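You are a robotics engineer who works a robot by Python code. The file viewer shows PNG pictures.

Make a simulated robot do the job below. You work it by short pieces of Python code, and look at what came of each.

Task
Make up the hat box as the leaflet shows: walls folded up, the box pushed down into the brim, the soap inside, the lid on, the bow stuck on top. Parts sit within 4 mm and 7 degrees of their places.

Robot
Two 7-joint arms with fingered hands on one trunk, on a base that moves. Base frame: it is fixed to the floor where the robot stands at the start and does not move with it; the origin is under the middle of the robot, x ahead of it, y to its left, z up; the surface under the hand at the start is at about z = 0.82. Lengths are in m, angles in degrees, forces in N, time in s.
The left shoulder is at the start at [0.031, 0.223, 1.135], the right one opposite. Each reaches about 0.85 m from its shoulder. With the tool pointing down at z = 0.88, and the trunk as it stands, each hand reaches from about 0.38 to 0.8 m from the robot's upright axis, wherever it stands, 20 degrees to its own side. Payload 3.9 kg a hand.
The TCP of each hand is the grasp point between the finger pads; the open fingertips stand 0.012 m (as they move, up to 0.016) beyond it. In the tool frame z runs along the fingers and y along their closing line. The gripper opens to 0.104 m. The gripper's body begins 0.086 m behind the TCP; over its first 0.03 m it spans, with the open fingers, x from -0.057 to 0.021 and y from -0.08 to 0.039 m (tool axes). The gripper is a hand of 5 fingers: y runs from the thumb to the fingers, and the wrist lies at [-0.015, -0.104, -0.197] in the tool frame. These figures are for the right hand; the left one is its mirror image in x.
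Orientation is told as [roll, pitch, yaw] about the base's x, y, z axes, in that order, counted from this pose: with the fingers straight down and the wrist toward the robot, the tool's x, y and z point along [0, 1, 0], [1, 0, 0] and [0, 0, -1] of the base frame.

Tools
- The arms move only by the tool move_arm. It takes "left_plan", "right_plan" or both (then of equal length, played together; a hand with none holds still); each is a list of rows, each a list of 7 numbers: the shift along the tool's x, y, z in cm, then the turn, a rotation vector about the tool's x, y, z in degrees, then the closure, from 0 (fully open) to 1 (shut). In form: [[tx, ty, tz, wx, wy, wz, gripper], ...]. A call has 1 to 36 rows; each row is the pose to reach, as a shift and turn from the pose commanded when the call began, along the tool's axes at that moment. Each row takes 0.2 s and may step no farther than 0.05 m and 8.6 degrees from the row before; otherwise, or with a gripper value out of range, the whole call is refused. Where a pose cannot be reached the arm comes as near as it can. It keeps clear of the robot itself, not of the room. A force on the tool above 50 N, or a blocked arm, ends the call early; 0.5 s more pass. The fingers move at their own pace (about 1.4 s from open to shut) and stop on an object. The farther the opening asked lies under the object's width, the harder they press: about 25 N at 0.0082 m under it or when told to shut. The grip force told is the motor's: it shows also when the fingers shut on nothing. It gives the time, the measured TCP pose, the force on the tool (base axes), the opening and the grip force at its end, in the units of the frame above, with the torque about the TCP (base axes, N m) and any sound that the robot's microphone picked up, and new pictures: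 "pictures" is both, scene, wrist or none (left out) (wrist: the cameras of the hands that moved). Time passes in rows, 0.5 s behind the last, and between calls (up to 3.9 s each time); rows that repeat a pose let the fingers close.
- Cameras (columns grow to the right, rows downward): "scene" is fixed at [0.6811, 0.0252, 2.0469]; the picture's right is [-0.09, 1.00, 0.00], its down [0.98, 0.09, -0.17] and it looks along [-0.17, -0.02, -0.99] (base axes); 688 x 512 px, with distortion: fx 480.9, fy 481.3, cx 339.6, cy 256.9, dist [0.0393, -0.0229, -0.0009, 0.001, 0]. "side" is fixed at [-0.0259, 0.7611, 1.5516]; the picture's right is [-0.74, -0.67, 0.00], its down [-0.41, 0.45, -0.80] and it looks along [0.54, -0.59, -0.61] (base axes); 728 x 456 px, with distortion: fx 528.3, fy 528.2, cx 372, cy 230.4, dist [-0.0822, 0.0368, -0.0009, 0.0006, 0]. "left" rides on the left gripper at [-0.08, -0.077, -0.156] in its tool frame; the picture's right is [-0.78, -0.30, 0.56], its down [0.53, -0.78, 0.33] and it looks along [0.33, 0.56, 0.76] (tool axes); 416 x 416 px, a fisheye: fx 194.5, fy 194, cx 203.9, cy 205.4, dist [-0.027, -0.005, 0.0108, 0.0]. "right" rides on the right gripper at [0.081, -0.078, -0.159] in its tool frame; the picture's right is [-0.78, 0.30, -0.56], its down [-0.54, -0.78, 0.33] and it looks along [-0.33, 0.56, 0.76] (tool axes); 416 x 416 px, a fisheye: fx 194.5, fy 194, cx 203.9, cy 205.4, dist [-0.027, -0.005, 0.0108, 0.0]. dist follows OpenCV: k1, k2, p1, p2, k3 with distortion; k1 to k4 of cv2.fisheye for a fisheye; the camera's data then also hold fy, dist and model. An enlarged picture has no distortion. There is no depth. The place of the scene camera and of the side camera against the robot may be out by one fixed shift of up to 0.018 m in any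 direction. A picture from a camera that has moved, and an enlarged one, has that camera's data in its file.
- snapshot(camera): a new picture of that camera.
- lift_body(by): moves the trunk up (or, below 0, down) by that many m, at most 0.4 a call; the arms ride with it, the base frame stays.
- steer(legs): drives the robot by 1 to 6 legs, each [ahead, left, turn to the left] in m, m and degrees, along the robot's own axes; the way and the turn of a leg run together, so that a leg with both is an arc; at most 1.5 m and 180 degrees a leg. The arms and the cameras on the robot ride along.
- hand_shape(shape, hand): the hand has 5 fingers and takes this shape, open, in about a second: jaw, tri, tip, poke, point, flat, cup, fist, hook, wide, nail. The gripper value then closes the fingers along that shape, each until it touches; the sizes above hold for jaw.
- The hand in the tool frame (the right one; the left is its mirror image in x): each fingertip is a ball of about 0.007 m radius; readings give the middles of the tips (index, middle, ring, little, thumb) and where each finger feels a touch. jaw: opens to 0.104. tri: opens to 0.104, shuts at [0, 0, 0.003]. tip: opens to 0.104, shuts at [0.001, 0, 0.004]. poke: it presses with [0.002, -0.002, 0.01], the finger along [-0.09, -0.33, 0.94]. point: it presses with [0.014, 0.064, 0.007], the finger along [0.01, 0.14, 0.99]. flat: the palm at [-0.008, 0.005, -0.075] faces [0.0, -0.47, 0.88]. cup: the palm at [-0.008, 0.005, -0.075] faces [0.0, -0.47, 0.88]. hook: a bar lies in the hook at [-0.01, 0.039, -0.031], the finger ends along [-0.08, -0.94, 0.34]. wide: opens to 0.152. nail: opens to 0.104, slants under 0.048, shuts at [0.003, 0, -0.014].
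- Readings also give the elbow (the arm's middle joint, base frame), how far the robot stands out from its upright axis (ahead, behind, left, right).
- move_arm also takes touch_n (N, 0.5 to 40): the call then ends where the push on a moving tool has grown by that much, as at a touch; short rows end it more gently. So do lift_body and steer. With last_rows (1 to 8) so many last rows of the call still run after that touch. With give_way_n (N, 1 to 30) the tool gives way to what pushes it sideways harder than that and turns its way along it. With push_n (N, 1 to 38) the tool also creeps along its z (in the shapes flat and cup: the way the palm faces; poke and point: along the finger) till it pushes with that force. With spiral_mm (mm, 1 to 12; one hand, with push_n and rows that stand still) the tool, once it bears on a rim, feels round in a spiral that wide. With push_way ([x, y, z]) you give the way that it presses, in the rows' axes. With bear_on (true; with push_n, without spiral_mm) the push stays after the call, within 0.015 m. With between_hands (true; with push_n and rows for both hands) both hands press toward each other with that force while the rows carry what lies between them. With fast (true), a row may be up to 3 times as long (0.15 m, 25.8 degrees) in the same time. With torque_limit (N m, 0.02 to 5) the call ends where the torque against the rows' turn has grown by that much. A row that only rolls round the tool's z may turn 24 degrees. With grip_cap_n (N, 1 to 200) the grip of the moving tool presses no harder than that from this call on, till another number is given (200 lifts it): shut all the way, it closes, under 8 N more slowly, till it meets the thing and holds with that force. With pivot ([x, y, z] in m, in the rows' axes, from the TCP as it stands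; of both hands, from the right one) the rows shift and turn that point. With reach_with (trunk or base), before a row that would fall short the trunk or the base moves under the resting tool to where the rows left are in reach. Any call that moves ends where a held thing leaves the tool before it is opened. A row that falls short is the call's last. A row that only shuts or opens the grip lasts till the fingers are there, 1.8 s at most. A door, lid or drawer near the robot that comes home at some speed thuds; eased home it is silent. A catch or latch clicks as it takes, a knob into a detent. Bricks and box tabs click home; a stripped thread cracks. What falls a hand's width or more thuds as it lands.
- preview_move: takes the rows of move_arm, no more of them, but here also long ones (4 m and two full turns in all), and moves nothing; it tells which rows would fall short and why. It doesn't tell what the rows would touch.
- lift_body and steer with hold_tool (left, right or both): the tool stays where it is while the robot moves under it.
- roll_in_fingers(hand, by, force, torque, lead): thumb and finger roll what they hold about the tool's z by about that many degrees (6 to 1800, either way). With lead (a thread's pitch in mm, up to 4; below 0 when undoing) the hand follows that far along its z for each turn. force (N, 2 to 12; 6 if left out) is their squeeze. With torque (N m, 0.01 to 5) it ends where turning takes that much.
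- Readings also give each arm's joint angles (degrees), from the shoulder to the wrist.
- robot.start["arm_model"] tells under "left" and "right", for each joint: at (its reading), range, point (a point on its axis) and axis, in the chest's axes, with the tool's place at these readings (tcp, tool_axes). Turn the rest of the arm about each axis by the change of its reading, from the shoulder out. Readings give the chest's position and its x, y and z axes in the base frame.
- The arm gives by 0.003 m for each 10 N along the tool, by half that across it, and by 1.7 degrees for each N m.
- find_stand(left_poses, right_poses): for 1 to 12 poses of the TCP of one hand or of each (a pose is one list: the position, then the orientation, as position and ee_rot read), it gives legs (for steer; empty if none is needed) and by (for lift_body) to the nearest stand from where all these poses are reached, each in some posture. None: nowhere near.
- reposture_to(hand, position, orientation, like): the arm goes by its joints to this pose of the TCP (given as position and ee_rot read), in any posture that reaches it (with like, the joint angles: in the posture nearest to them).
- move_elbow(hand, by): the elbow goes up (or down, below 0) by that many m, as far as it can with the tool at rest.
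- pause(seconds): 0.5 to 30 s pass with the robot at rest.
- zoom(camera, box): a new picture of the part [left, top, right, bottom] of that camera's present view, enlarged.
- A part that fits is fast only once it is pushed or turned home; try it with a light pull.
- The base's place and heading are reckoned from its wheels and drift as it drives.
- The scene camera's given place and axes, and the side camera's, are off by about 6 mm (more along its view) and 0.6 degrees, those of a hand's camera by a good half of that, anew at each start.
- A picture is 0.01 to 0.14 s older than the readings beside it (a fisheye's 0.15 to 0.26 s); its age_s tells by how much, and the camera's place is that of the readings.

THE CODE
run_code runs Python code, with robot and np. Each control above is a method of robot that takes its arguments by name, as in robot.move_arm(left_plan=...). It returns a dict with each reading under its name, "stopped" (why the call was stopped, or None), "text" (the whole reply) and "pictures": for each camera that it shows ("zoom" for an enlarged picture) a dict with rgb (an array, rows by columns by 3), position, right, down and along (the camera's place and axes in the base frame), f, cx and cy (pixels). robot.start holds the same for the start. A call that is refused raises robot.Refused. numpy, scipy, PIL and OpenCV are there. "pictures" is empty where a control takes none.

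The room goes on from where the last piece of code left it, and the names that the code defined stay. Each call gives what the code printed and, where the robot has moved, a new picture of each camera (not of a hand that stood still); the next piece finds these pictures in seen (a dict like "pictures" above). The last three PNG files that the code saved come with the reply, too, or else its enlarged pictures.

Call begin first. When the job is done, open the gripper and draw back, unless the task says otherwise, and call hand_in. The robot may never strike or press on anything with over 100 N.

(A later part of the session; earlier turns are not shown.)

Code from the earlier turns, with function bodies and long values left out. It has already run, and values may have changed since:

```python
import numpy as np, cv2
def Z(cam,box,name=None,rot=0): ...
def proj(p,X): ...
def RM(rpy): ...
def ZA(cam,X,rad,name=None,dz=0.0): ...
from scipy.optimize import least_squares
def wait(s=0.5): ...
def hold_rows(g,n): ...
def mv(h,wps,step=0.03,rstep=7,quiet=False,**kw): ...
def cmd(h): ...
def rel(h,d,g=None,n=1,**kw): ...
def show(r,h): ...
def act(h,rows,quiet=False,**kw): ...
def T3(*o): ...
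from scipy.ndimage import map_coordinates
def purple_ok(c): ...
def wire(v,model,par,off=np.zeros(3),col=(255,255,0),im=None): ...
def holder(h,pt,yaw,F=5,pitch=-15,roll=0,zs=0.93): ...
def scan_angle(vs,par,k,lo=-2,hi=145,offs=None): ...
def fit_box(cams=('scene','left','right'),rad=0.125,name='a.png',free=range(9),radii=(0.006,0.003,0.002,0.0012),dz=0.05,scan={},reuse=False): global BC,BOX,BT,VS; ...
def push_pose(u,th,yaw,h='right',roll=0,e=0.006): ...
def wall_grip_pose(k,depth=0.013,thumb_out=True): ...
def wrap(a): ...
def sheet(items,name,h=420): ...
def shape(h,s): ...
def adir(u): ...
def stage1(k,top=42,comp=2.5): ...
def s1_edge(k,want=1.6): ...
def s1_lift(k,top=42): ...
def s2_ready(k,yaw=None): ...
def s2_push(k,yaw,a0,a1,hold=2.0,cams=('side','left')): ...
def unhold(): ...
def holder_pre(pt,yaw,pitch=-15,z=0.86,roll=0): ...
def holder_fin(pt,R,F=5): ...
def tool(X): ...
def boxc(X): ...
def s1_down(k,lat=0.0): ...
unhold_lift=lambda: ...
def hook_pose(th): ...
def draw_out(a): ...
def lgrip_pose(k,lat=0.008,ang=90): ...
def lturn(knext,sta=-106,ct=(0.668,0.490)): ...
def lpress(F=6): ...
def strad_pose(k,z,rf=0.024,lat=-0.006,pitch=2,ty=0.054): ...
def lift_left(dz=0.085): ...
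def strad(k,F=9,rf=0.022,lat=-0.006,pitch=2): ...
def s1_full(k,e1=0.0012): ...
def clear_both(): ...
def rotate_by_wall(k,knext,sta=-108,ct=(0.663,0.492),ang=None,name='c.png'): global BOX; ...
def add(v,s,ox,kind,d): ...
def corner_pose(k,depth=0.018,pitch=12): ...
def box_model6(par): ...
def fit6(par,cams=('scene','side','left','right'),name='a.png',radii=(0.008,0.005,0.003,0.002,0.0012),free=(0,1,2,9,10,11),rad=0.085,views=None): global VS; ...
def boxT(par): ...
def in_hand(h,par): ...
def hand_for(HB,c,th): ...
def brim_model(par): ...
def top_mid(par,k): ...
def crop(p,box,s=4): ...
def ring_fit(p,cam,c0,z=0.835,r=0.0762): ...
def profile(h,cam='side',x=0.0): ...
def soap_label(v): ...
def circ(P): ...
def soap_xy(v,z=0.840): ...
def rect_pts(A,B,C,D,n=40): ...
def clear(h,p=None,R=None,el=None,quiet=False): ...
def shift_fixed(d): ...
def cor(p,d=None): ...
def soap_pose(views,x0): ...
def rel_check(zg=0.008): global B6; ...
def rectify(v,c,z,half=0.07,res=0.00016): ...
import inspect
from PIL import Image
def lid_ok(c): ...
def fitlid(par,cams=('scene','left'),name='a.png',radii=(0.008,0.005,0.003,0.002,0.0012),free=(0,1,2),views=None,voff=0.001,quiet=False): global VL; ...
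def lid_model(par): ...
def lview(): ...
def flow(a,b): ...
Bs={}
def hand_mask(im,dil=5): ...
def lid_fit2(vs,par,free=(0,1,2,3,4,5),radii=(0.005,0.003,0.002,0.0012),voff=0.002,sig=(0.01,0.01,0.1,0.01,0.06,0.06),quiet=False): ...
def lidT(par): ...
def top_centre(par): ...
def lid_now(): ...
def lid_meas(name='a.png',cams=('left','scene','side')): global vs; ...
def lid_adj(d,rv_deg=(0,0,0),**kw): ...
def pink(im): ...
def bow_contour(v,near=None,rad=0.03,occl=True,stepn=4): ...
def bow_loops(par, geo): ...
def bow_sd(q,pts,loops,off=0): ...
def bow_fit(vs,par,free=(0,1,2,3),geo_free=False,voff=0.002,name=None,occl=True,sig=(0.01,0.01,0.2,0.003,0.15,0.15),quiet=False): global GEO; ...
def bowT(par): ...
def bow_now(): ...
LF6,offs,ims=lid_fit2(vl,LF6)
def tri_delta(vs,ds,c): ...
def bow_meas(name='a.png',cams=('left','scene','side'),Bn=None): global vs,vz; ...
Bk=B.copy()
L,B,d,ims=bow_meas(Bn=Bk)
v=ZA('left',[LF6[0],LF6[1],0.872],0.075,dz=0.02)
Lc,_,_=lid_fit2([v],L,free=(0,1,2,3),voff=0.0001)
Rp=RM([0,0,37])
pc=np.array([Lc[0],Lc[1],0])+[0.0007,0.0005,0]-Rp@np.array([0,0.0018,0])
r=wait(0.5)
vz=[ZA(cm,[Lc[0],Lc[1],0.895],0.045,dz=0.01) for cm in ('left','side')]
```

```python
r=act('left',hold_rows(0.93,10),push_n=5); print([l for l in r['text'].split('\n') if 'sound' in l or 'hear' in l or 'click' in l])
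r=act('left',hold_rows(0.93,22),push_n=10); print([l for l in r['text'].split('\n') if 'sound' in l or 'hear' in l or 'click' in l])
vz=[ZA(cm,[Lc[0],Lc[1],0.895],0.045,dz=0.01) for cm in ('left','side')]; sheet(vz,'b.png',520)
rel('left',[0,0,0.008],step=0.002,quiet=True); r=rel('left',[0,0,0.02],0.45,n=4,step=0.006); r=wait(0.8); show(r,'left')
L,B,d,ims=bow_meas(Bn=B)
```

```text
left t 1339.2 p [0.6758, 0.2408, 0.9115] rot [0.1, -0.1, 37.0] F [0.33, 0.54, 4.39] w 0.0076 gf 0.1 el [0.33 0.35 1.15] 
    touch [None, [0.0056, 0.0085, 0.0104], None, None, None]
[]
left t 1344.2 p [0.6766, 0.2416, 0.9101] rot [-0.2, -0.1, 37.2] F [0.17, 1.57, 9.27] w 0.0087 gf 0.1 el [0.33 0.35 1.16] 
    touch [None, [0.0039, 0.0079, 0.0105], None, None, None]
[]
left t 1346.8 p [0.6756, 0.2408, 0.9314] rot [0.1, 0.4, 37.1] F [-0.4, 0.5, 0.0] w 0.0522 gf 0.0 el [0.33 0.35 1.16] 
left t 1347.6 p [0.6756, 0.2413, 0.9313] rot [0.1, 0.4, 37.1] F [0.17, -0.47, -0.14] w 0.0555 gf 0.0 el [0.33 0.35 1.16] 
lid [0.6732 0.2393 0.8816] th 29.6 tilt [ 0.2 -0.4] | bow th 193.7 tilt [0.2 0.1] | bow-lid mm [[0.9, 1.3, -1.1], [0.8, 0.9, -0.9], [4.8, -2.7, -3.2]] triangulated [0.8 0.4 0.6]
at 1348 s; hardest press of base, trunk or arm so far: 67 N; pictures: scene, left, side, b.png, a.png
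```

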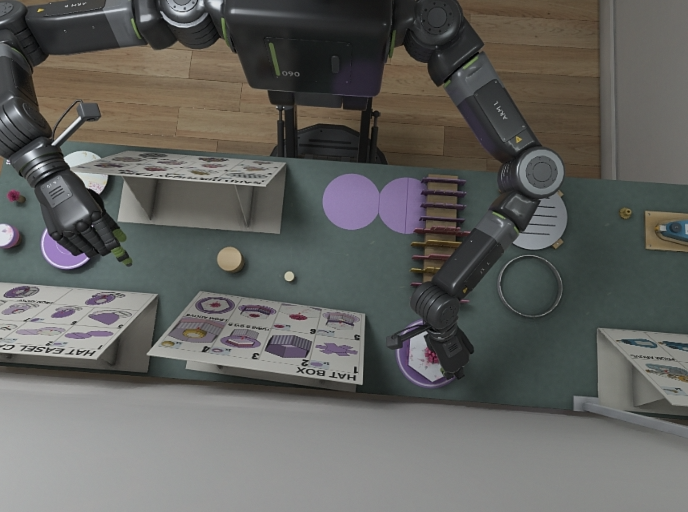

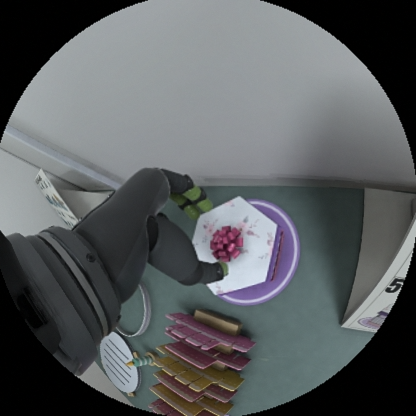

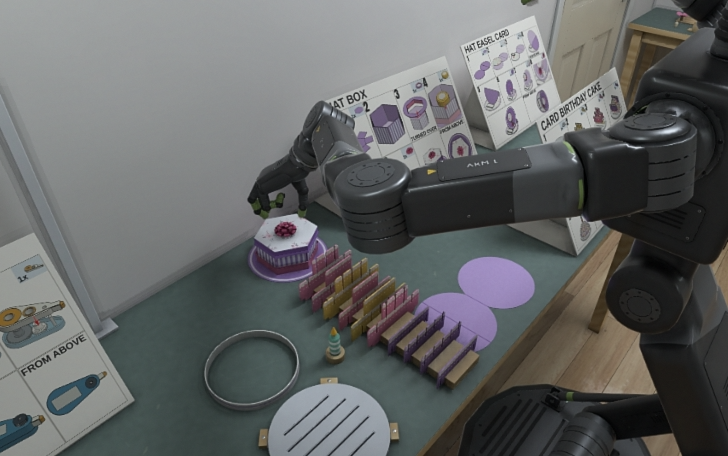

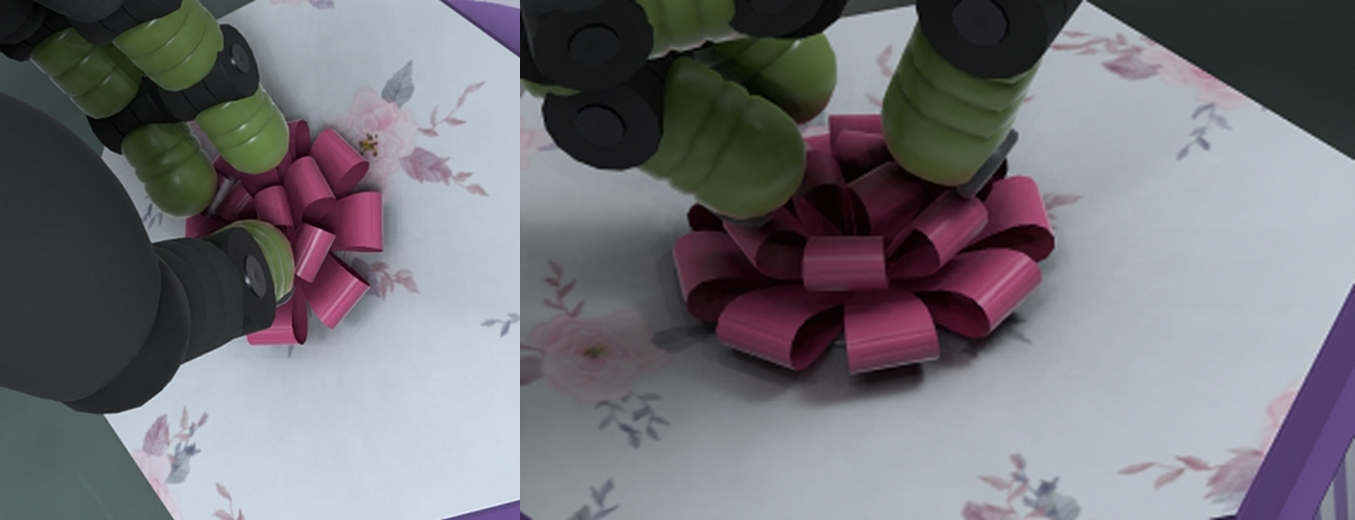

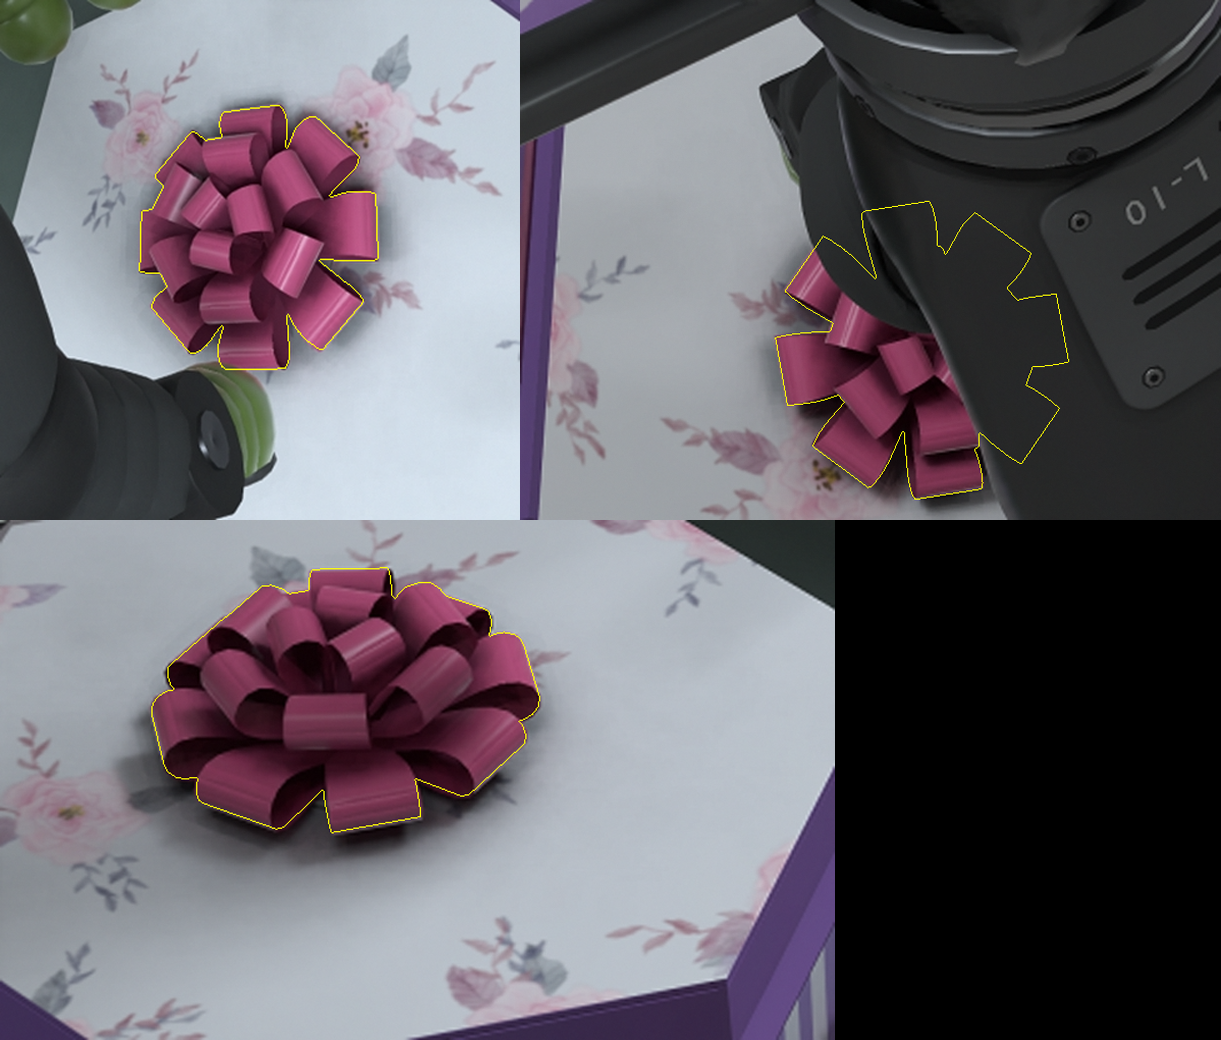

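```python
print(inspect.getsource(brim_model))
r=mv('left',[([0.66,0.27,0.95],[0,0,35],0.45),([0.61,0.36,0.93],[0,0,30],0.45)],step=0.02); wait(0.8)
vf=[ZA(cm,[0.674,0.24,0.835],0.09,dz=0.06) for cm in ('left','scene','side')]
sheet(vf,'a.png',600)
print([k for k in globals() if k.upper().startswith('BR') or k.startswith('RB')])
```

```text
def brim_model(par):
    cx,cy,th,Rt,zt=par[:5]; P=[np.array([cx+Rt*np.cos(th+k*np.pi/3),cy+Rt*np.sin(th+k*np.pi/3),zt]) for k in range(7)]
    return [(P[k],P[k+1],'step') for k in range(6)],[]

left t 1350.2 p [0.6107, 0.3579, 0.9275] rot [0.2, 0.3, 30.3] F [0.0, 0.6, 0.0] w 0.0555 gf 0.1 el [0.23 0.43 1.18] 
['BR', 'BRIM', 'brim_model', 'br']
at 1351 s; hardest press of base, trunk or arm so far: 67 N; pictures: scene, left, side, a.png
```

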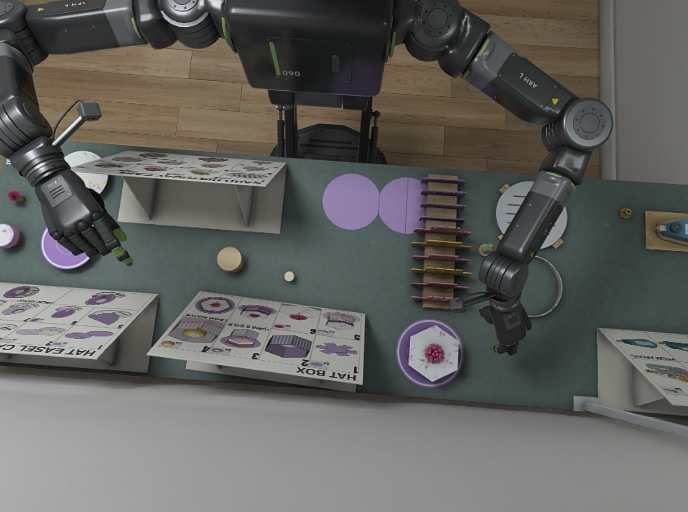

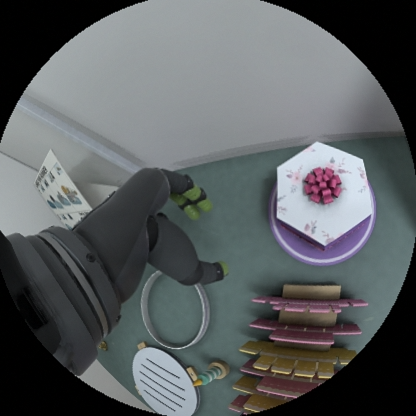

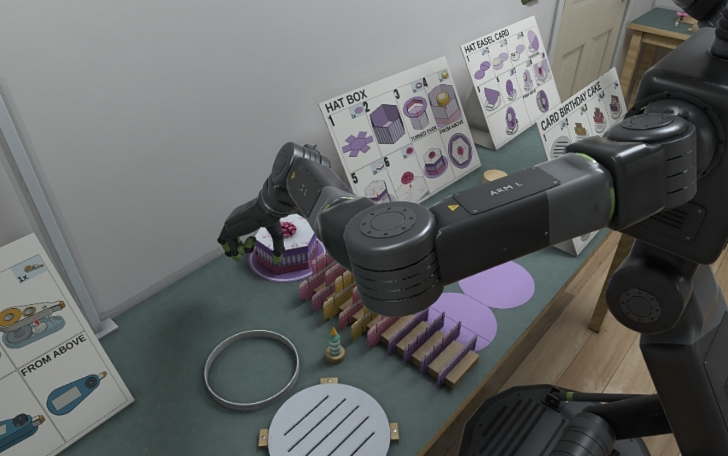

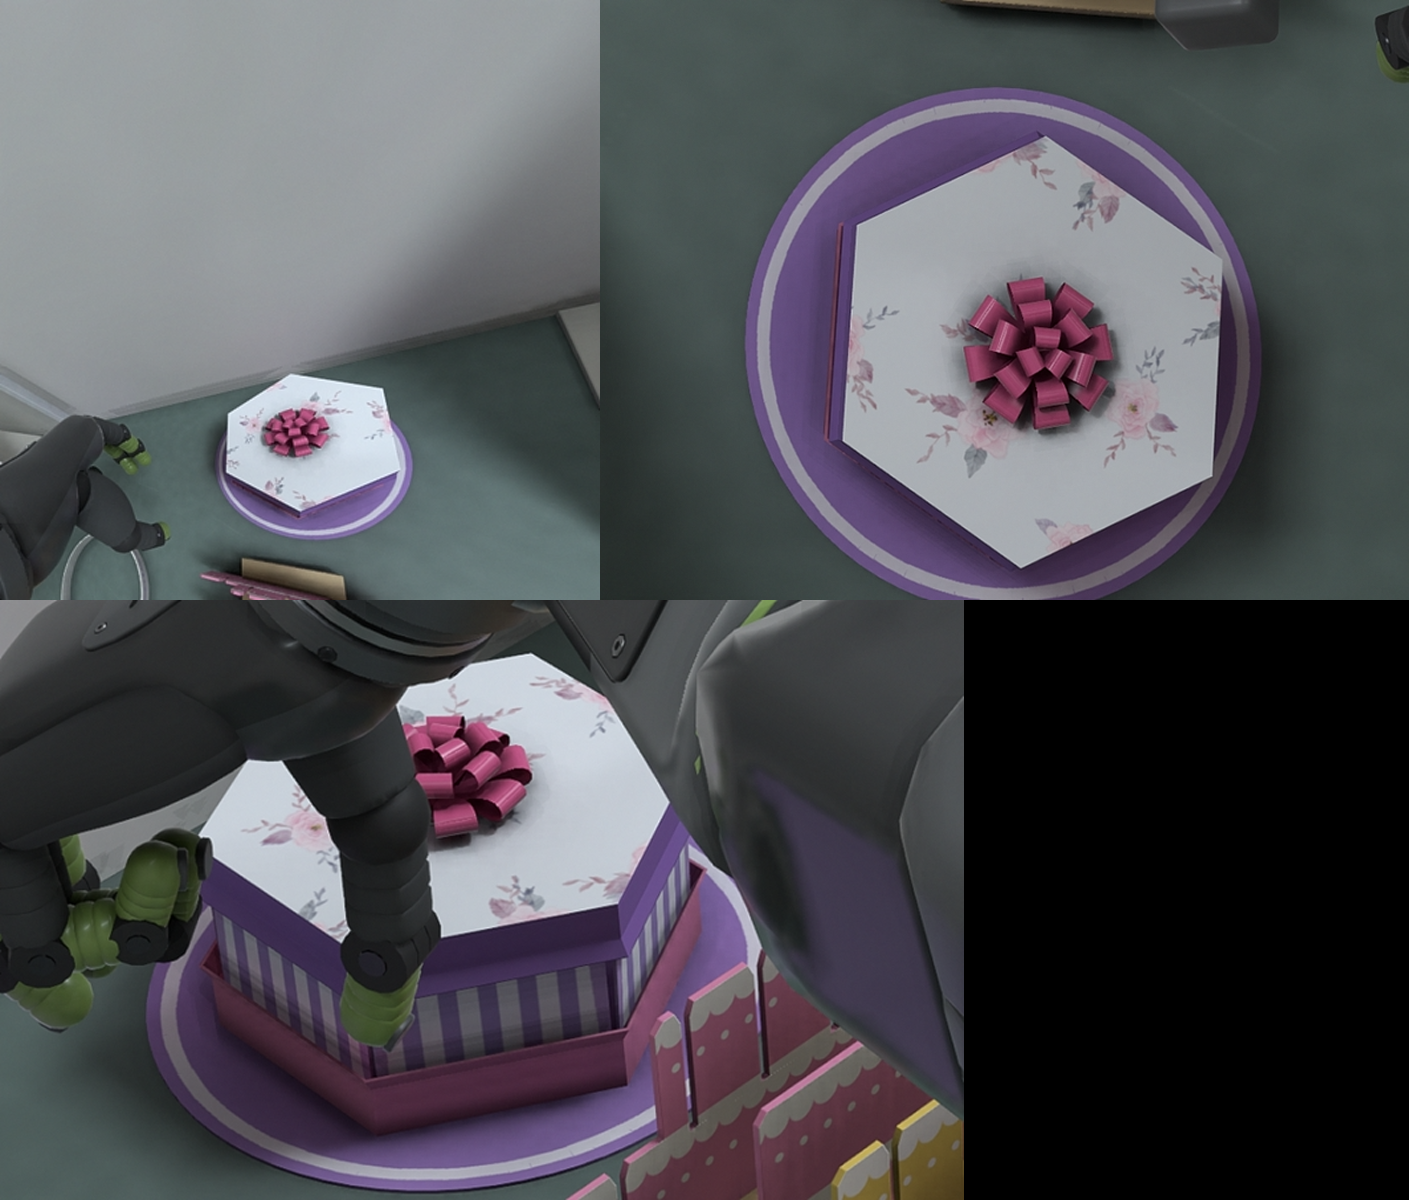

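```python
def brim_centre(v,c0,z=0.821):
    q=cor(v); im=cv2.GaussianBlur(v['rgb'].astype(np.float32),(0,0),0.7); c=np.array(c0[:2],float)
    for it in range(2):
        pts=[]
        for a in np.radians(np.arange(0,360,2)):
            rr=np.arange(0.069,0.0865,0.0001); P=np.stack([c[0]+rr*np.cos(a),c[1]+rr*np.sin(a),np.full(len(rr),z)],1); uv=proj(q,P)
            if uv.min()<2 or uv[:,0].max()>im.shape[1]-3 or uv[:,1].max()>im.shape[0]-3: continue
            pr=np.stack([map_coordinates(im[...,k],[uv[:,1],uv[:,0]],order=1) for k in range(3)],1)
            pu=((pr[:,0]+pr[:,2])/2-pr[:,1])/(pr.mean(1)+1)
            w=(pu<0.17)&(pr.mean(1)>pr[:10].mean()*1.1)
            if pu[:8].min()<0.2 or not w.any(): continue
            i=np.where(w)[0][0]; j=i
            while j<len(w)-1 and w[j+1]: j+=1
            if 25<j-i<55 and j<len(w)-16 and pu[j+8:j+15].min()>0.2: pts.append((P[i,:2]+P[j,:2])/2)
        pts=np.array(pts); s=least_squares(lambda x:np.linalg.norm(pts-x[:2],axis=1)-x[2],np.r_[c,0.077],loss='cauchy',f_scale=0.0002); c=s.x[:2]
    return s.x,len(pts),np.std(s.fun)
print('before',brim_centre(Bs['scenev'],[0.674,0.2415]),'box',Bs['scene'][:2])
print('before L',brim_centre(Bs['leftv'],[0.676,0.2415]),'box',Bs['left'][:2])
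def hat_meas(cams=('scene','left')):
    out=[]
    for cm in cams:
        v=ZA(cm,[0.674,0.24,0.83],0.092,dz=0.055) if cm!='left' else dict(Z('left',LBOX),cam='left')
        try: b,n,sd=brim_centre(v,[0.674,0.241])
        except Exception as e: print(cm,'no brim'); continue
        Lp=L.copy(); Lp[3]=0.8818; Lp[4:]=0; Lp,_,_=lid_fit2([v],Lp,free=(0,1,2),voff=0.0001,quiet=True)
        print(cm,'brim',np.round(b,4),n,round(sd*1000,2),'lid',np.round(Lp[:2],4),round(np.degrees(Lp[2]),1),'lid-brim mm',np.round((Lp[:2]-b[:2])*1000,1)); out.append(Lp[:2]-b[:2])
    return out
LBOX=[258,130,392,275]
hat_meas(('scene','left','side'))
```

```text
before (array([0.6744, 0.2413, 0.0777]), 119, np.float64(9.470087115222842e-05)) box [0.6743 0.2415]
before L (array([0.6769, 0.2416, 0.0775]), 99, np.float64(0.00014164458912829098)) box [0.6767 0.2416]
scene brim [0.6746 0.2409 0.0777] 113 0.08 lid [0.674 0.239] 29.8 lid-brim mm [-0.6 -1.9]
left brim [0.6754 0.2415 0.0777] 73 0.07 lid [0.6745 0.2397] 29.2 lid-brim mm [-0.9 -1.8]
side brim [0.674  0.2406 0.0782] 73 0.33 lid [0.6716 0.2401] 29.5 lid-brim mm [-2.3 -0.5]
at 1351 s; hardest press of base, trunk or arm so far: 67 N; pictures: 2276_zoom.png, 2277_zoom.png, 2279_zoom.png
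```

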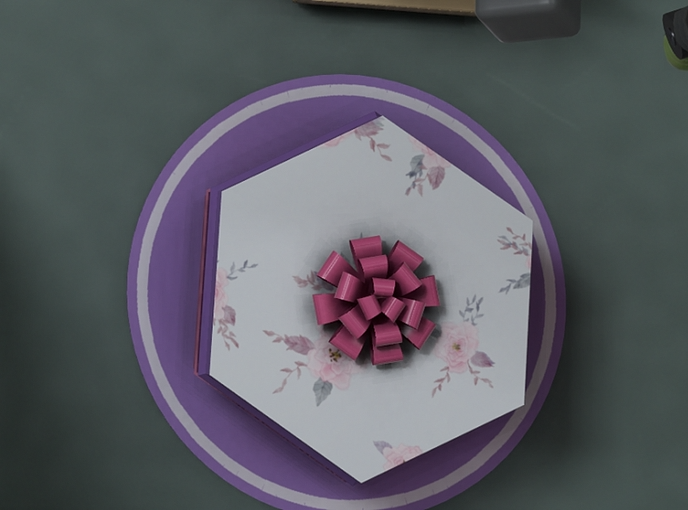

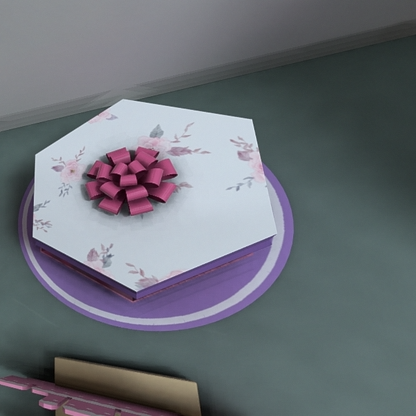

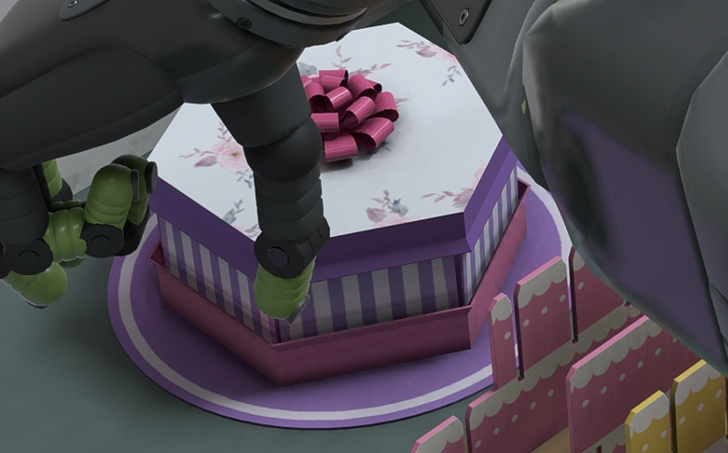

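```python
Rp=RM([2.0,0,36.5]); pc=np.array([0.6753,0.2402,0])
r=mv('left',[([0.66,0.27,0.95],[0,0,35],0.42),(pc+[0,0,0.925],Rp,0.42)],step=0.02,quiet=True); wait(0.6)
v=ZA('left',[LF6[0],LF6[1],0.872],0.075,dz=0.02); Lp=L.copy(); Lp[3]=0.8815; Lc,_,_=lid_fit2([v],Lp,free=(0,1,2),voff=0.0001)
pc=np.array([Lc[0]+0.0008,Lc[1]+0.0004,0])-Rp@np.array([-0.001,0,0.006]); pc[2]=0
r=mv('left',[(pc+[0,0,0.8965],Rp,0.42)],step=0.004,touch_n=2.5); r=wait(0.6); show(r,'left')
v0s=ZA('side',[0.674,0.24,0.83],0.085,dz=0.06)
r=act('left',hold_rows(0.53,2)+hold_rows(0.66,5),grip_cap_n=4); r=wait(0.8); show(r,'left')
L,B,d,ims=bow_meas(Bn=B)
v1s=ZA('side',[0.674,0.24,0.83],0.085,dz=0.06)
```

```text
lid ['left'] [0.6754 0.2398 0.8815] th 29.3 tilt [ 0.2 -0.4] [55] [[0.0, 0.0, -0.1]]
left t 1356.1 p [0.6748, 0.2403, 0.8957] rot [1.9, 0.1, 36.3] F [0.5, -0.3, -0.2] w 0.0589 gf 0.0 el [0.33 0.34 1.15] 
left t 1356.7 p [0.6747, 0.2403, 0.8958] rot [2.0, 0.2, 36.3] F [-0.07, 0.07, -0.14] w 0.0589 gf 0.0 el [0.33 0.34 1.15] 
left t 1359.1 p [0.6748, 0.2404, 0.8959] rot [2.0, 0.2, 36.4] F [-0.07, 0.25, -0.01] w 0.0387 gf 3.9 el [0.33 0.34 1.15] 
    touch [[-0.0064, 0.0208, 0.0038], [0.008, 0.0208, 0.005], None, None, [0.0009, -0.0212, 0.0055]]
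left t 1359.9 p [0.6748, 0.2403, 0.8959] rot [2.0, 0.2, 36.4] F [0.15, -0.07, -0.15] w 0.0387 gf 3.9 el [0.33 0.34 1.15] 
    touch [[-0.0071, 0.0201, 0.0042], [0.0088, 0.0211, 0.0042], None, None, [0.001, -0.0207, 0.0047]]
lid [0.6738 0.2398 0.882 ] th 29.5 tilt [ 0.3 -0.5] | bow th 193.8 tilt [-0.   0.4] | bow-lid mm [[0.8, 1.1, -0.9], [0.6, 1.1, -2.5], [5.5, -3.3, -4.0]] triangulated [0.6 0.3 0.5]
at 1360 s; hardest press of base, trunk or arm so far: 67 N; pictures: scene, left, side, a.png
```

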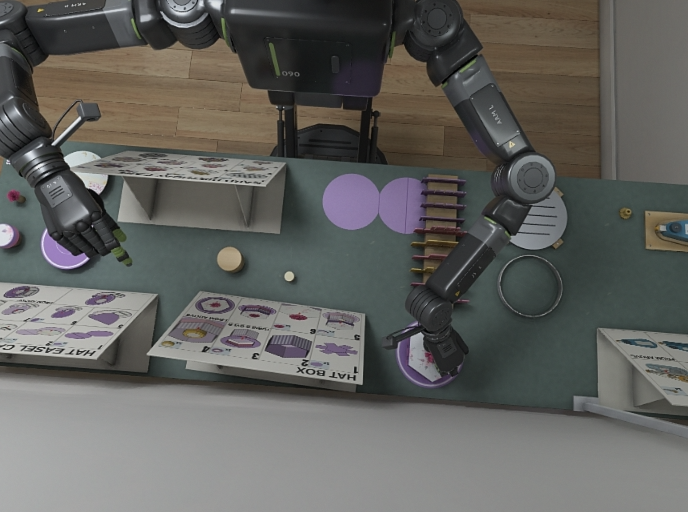

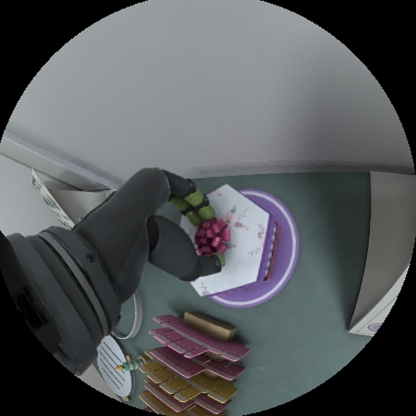

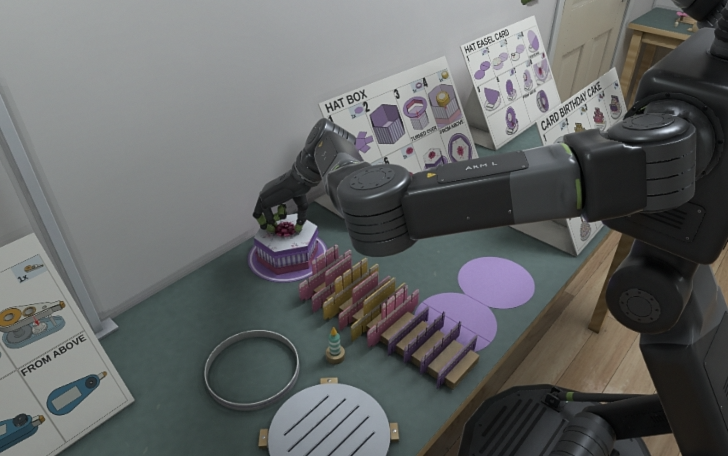

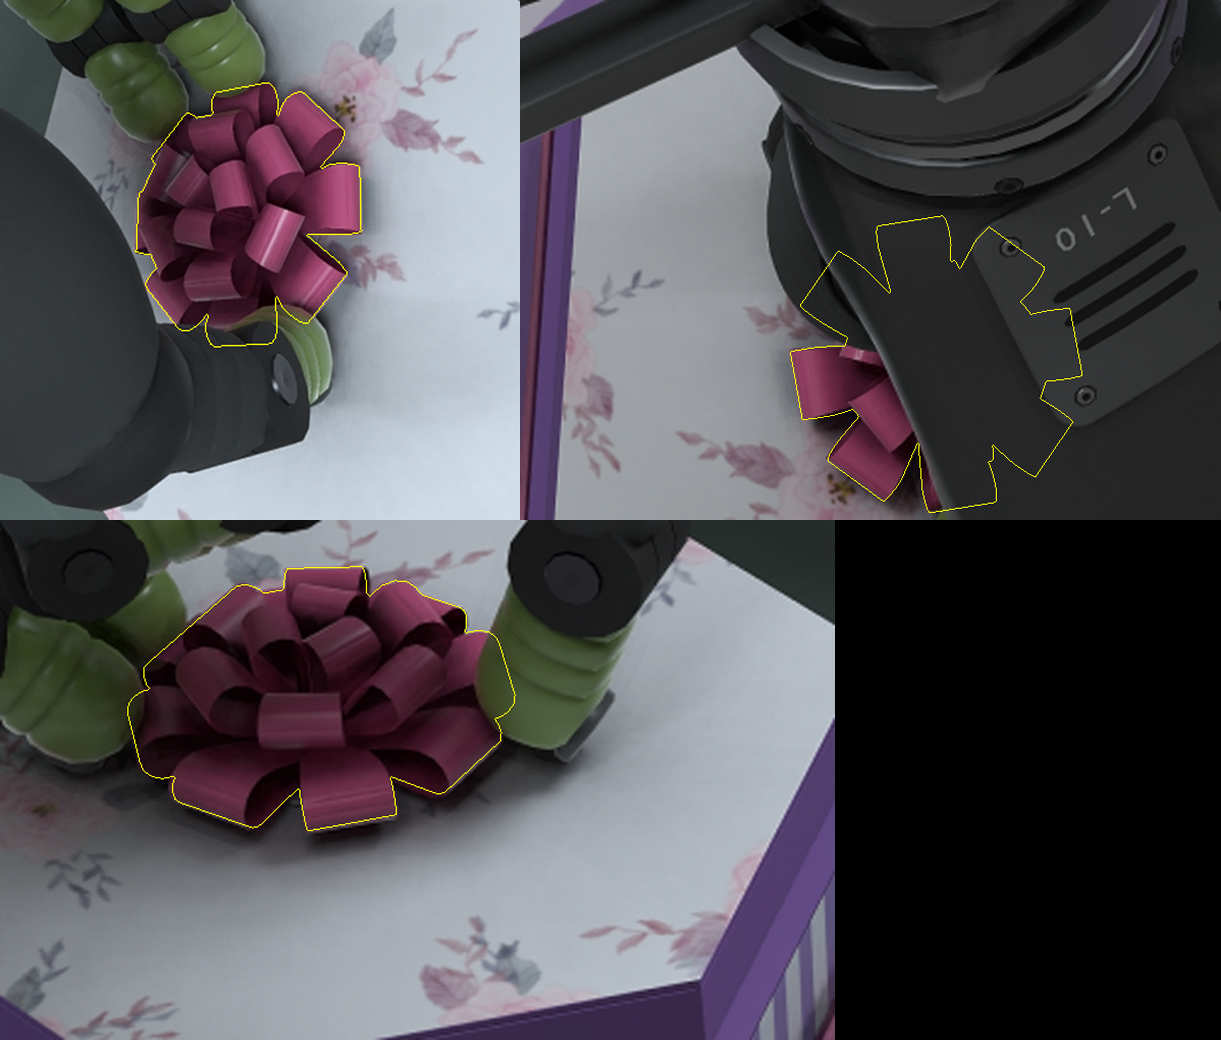

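```python
r=rel('left',[0,0,0.0025],step=0.0005,touch_n=2.5); r=wait(1.0); show(r,'left')
L2,B2,d2,ims=bow_meas(Bn=B+[0,0,0,0.002,0,0],name=None)
v2s=ZA('side',[0.674,0.24,0.83],0.085,dz=0.06)
A=cv2.cvtColor(v1s['rgb'],cv2.COLOR_RGB2GRAY); Bg=cv2.cvtColor(v2s['rgb'],cv2.COLOR_RGB2GRAY)
ov=np.clip(np.dstack([A,Bg,Bg])*1.6,0,255).astype(np.uint8); Image.fromarray(cv2.resize(ov,None,fx=2,fy=2,interpolation=cv2.INTER_CUBIC)).save('a.png')
sheet([v1s,v2s],'b.png',520)
```

```text
left t 1361.1 p [0.6751, 0.2419, 0.8973] rot [1.9, 0.3, 36.3] F [0.2, 0.8, -0.6] w 0.0383 gf 4.0 el [0.33 0.34 1.15] 
    touch [[-0.0057, 0.0214, 0.0045], [0.0084, 0.0205, 0.0048], None, None, [0.0001, -0.021, 0.0052]]
left t 1362.1 p [0.6751, 0.2417, 0.8974] rot [1.9, 0.3, 36.3] F [0.21, 0.13, -0.24] w 0.0383 gf 3.6 el [0.33 0.34 1.15] 
    touch [[-0.0059, 0.0206, 0.0039], [0.008, 0.0207, 0.0053], None, None, [0.0001, -0.0211, 0.005]]
lid [0.6737 0.2393 0.8826] th 29.6 tilt [ 0.6 -0.3] | bow th 194.1 tilt [0.3 0.1] | bow-lid mm [[0.8, 1.2, -0.9], [0.7, 1.1, -1.8], [5.2, -2.9, -3.4]] triangulated [0.7 0.4 0.6]
at 1362 s; hardest press of base, trunk or arm so far: 67 N; pictures: scene, side, a.png, b.png
```

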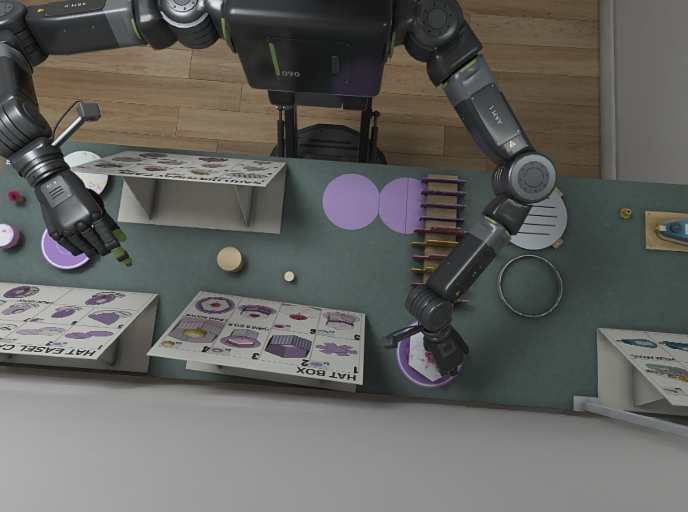

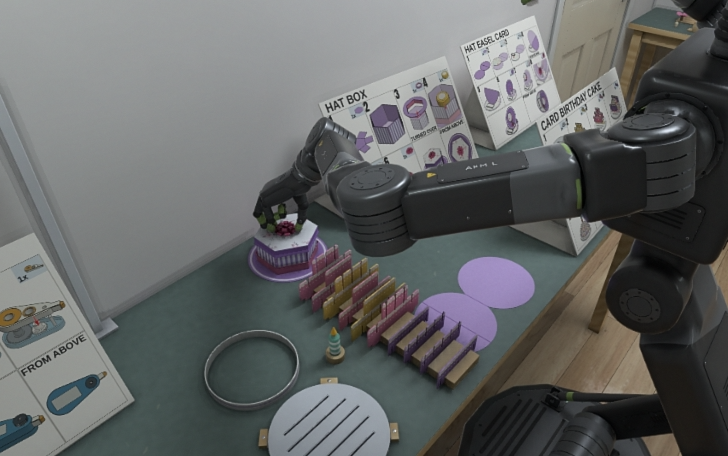

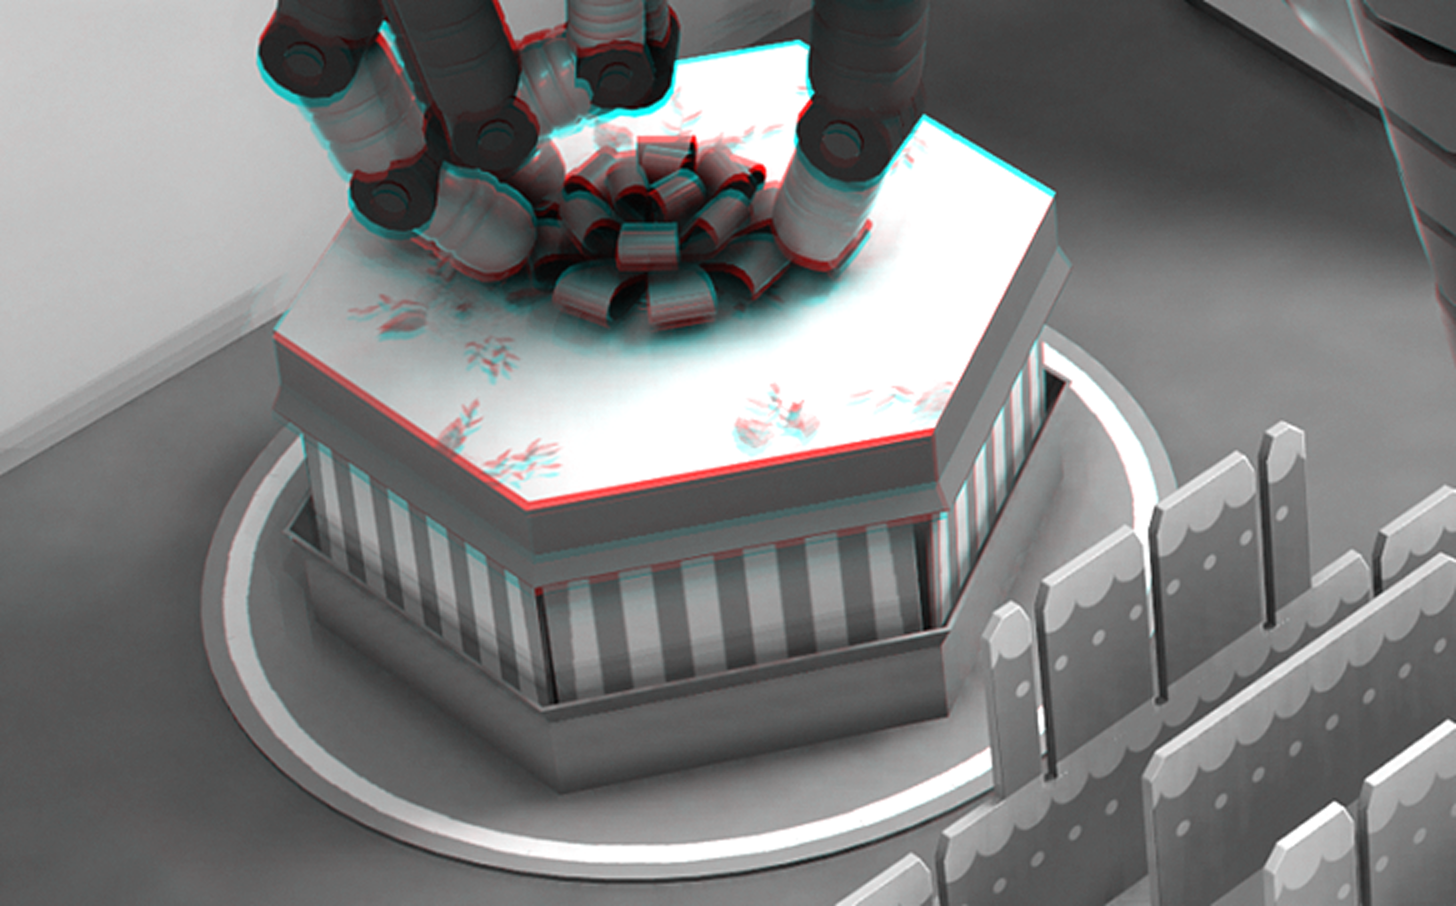

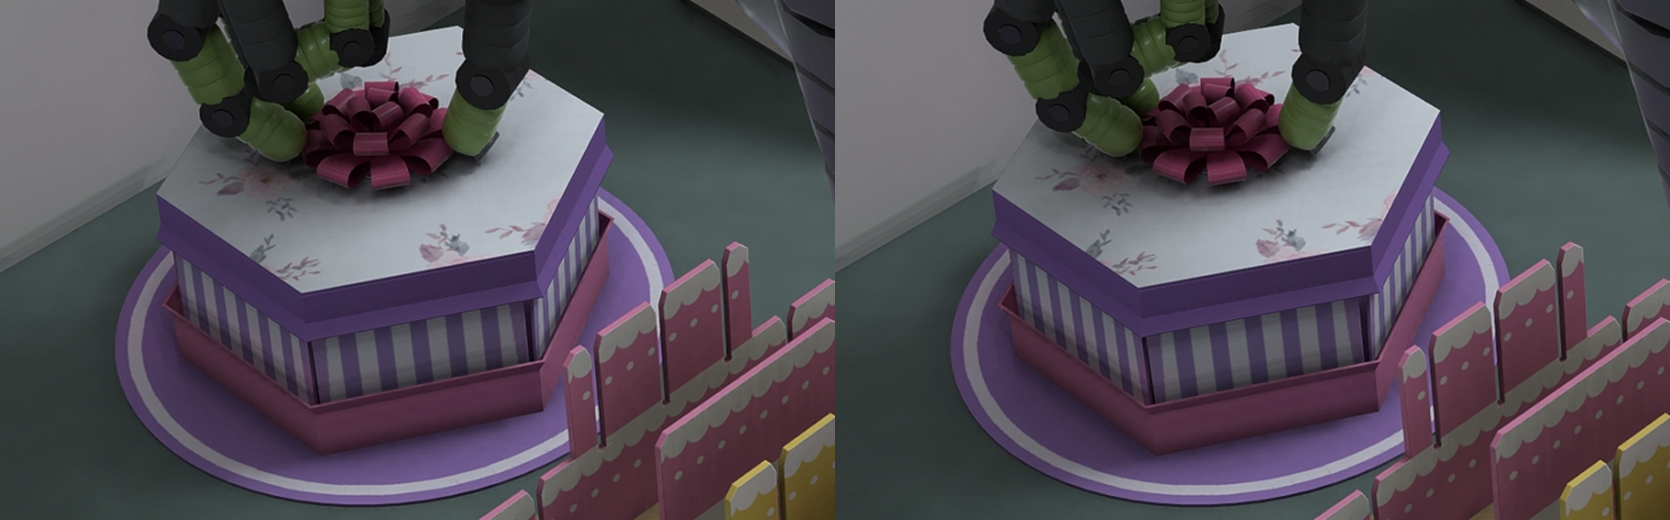

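```python
def lid_brim(z=None):
    vs=[ZA('left',[0.674,0.24,0.85],0.1,dz=0.03),ZA('scene',[0.675,0.24,0.83],0.095,dz=0.055),ZA('side',[0.674,0.24,0.83],0.088,dz=0.06)]
    Lx,lo,_=lid_fit2(vs,L,quiet=True); ds=[]
    for v,o in zip(vs,lo):
        b,n,sd=brim_centre(v,[0.674,0.241]); ds.append(Lx[[0,1,3]]+o-np.array([b[0],b[1],0.821]))
    d=tri_delta(vs,ds,Lx[[0,1,3]])
    print('lid-brim mm',np.round(np.array(ds)*1000,1).tolist(),'tri',np.round(d*1000,1),'th',round(np.degrees(Lx[2]),1),'tilt',np.round(np.degrees(Lx[4:]),1)); return d
d=lid_brim()
r=rel('left',[np.clip(-d[0],-0.0015,0.0015),np.clip(-d[1],-0.002,0.002),0],step=0.0007,quiet=True,touch_n=2.5); r=wait(0.8); show(r,'left')
d=lid_brim()
```

```text
lid-brim mm [[-0.8, -1.1, 60.8], [-0.7, -1.9, 62.4], [-2.5, -1.0, 62.9]] tri [-0.9 -1.9 61.7] th 29.7 tilt [ 0.8 -0.3]
left t 1363.7 p [0.6753, 0.2428, 0.8979] rot [2.0, 0.2, 36.3] F [-0.16, 0.14, -0.5] w 0.0383 gf 4.5 el [0.33 0.34 1.15] 
    touch [[-0.0058, 0.0211, 0.0049], [0.0077, 0.0206, 0.0054], None, None, [0.0003, -0.0212, 0.0047]]
lid-brim mm [[0.2, 0.2, 61.1], [-0.0, -0.4, 62.7], [-1.4, 0.3, 62.4]] tri [-0.  -0.3 61.5] th 30.0 tilt [ 0.7 -0.2]
at 1364 s; hardest press of base, trunk or arm so far: 67 N; pictures: scene, side, 2331_zoom.png, 2333_zoom.png, 2335_zoom.png
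```

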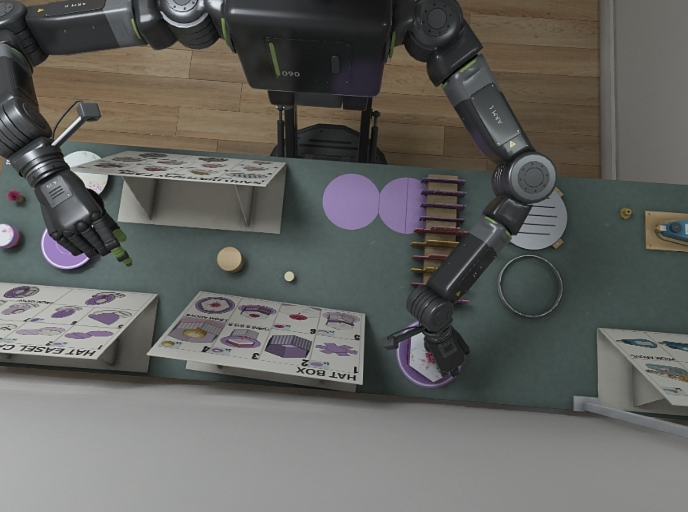

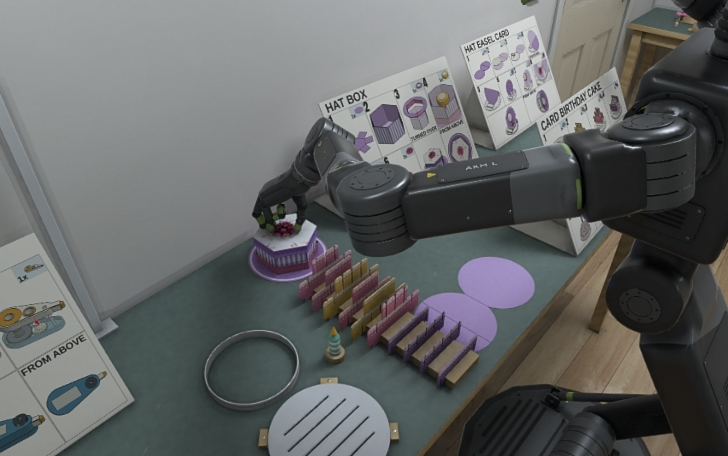

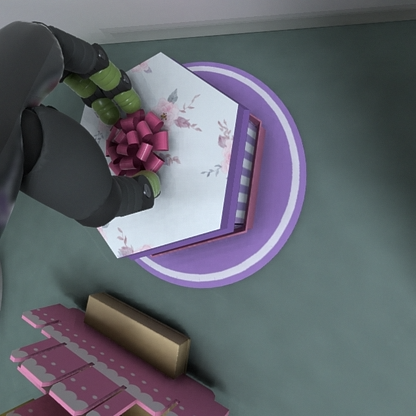

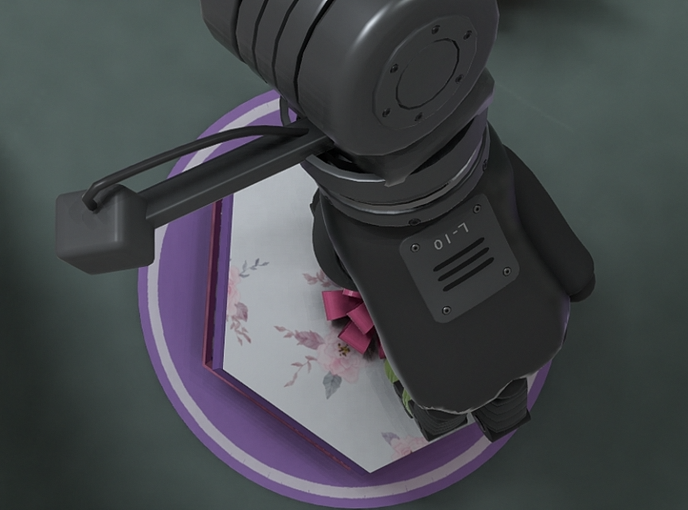

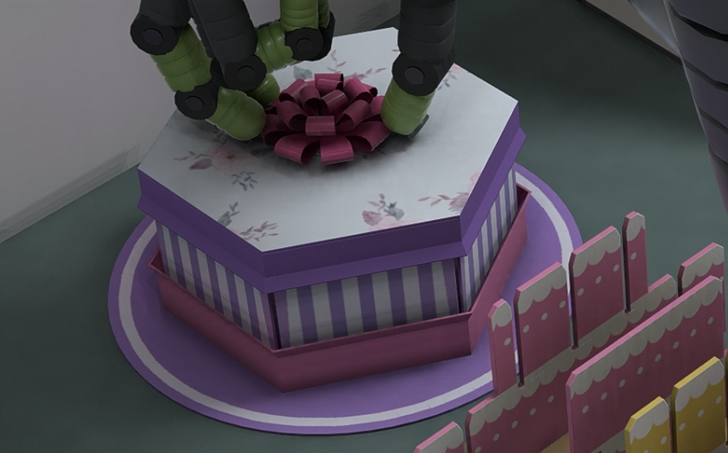

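```python
r=rel('left',[0,0,-0.004],step=0.0005,touch_n=2.5); r=wait(0.5); show(r,'left')
r=act('left',[[0,0,-0.03,0,0,0,0.62],[0,0,-0.05,0,0,0,0.58],[0,0,-0.1,0,0,0,0.55],[0,0,-0.15,0,0,0,0.5],[0,0,-0.25,0,0,0,0.42],[0,0,-0.3,0,0,0,0.3]])
c0=cmd('left'); r=mv('left',[([c0[0],c0[1],0.899],[0,-0.8,36.5],0.3)],quiet=True); wait(0.5)
d=lid_brim()
r=rel('left',[0,0,-0.010],step=0.001,touch_n=2,quiet=True)
r=act('left',hold_rows(0.3,22),push_n=15); print([l for l in r['text'].split('\n') if 'sound' in l or 'hear' in l or 'click' in l])
d=lid_brim()
rel('left',[0,0,0.010],step=0.002,quiet=True); r=rel('left',[0,0,0.03],step=0.008); wait(0.8)
d=lid_brim()
L,B,d,ims=bow_meas(Bn=B)
```

```text
left t 1365.5 p [0.6756, 0.2425, 0.8959] rot [2.0, 0.1, 36.3] F [0.7, 0.0, 2.4] w 0.0384 gf 3.6 el [0.33 0.34 1.15] 
    touch [[-0.0059, 0.0212, 0.0037], [0.0077, 0.0212, 0.0053], None, None, [0.0007, -0.0215, 0.0049]]
left t 1366.0 p [0.6755, 0.2427, 0.8958] rot [2.0, 0.2, 36.3] F [0.28, -0.31, 1.95] w 0.0384 gf 4.3 el [0.33 0.34 1.15] 
    touch [[-0.0061, 0.0209, 0.0042], [0.0081, 0.021, 0.0049], None, None, [-0.0002, -0.0213, 0.0051]]
left t 1368.4 p [0.6756, 0.242, 0.8967] rot [2.0, 0.2, 36.3] F [0.4, 0.6, -0.5] w 0.0718 gf 0.1 el [0.33 0.35 1.15] 
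lid-brim mm [[0.6, 1.4, 58.1], [0.3, 0.1, 61.4], [-1.4, 1.4, 61.1]] tri [ 0.3  0.3 59.7] th 29.9 tilt [ 0.1 -0.4]
left t 1376.2 p [0.6766, 0.2414, 0.8915] rot [-0.3, -0.7, 36.4] F [0.14, 0.68, 14.17] w 0.072 gf 0.9 el [0.33 0.34 1.14] 
    touch [None, [0.0124, 0.0424, 0.0113], None, None, [-0.003, -0.0503, 0.0109]]
[]
lid-brim mm [[-0.1, -0.7, 60.4], [-0.1, -0.8, 61.9], [-2.3, 0.9, 61.5]] tri [-0.2 -0.4 59.7] th 30.0 tilt [ 0.3 -0.5]
left t 1378.7 p [0.6752, 0.2426, 0.9214] rot [0.1, -1.0, 36.4] F [-0.1, 0.4, 0.3] w 0.0727 gf 0.1 el [0.33 0.35 1.16] 
lid-brim mm [[0.0, 0.0, 59.3], [-0.1, -0.7, 62.0], [-2.1, 0.9, 61.5]] tri [-0.1 -0.4 59.8] th 30.0 tilt [ 0.2 -0.5]
lid [0.674  0.2408 0.8819] th 29.9 tilt [ 0.2 -0.4] | bow th 194.1 tilt [ 0.1 -0. ] | bow-lid mm [[0.8, 0.9, -0.6], [0.8, 1.2, -2.3], [3.9, -2.0, -2.4]] triangulated [0.7 0.4 0.5]
at 1379 s; hardest press of base, trunk or arm so far: 67 N; pictures: scene, left, side, a.png
```

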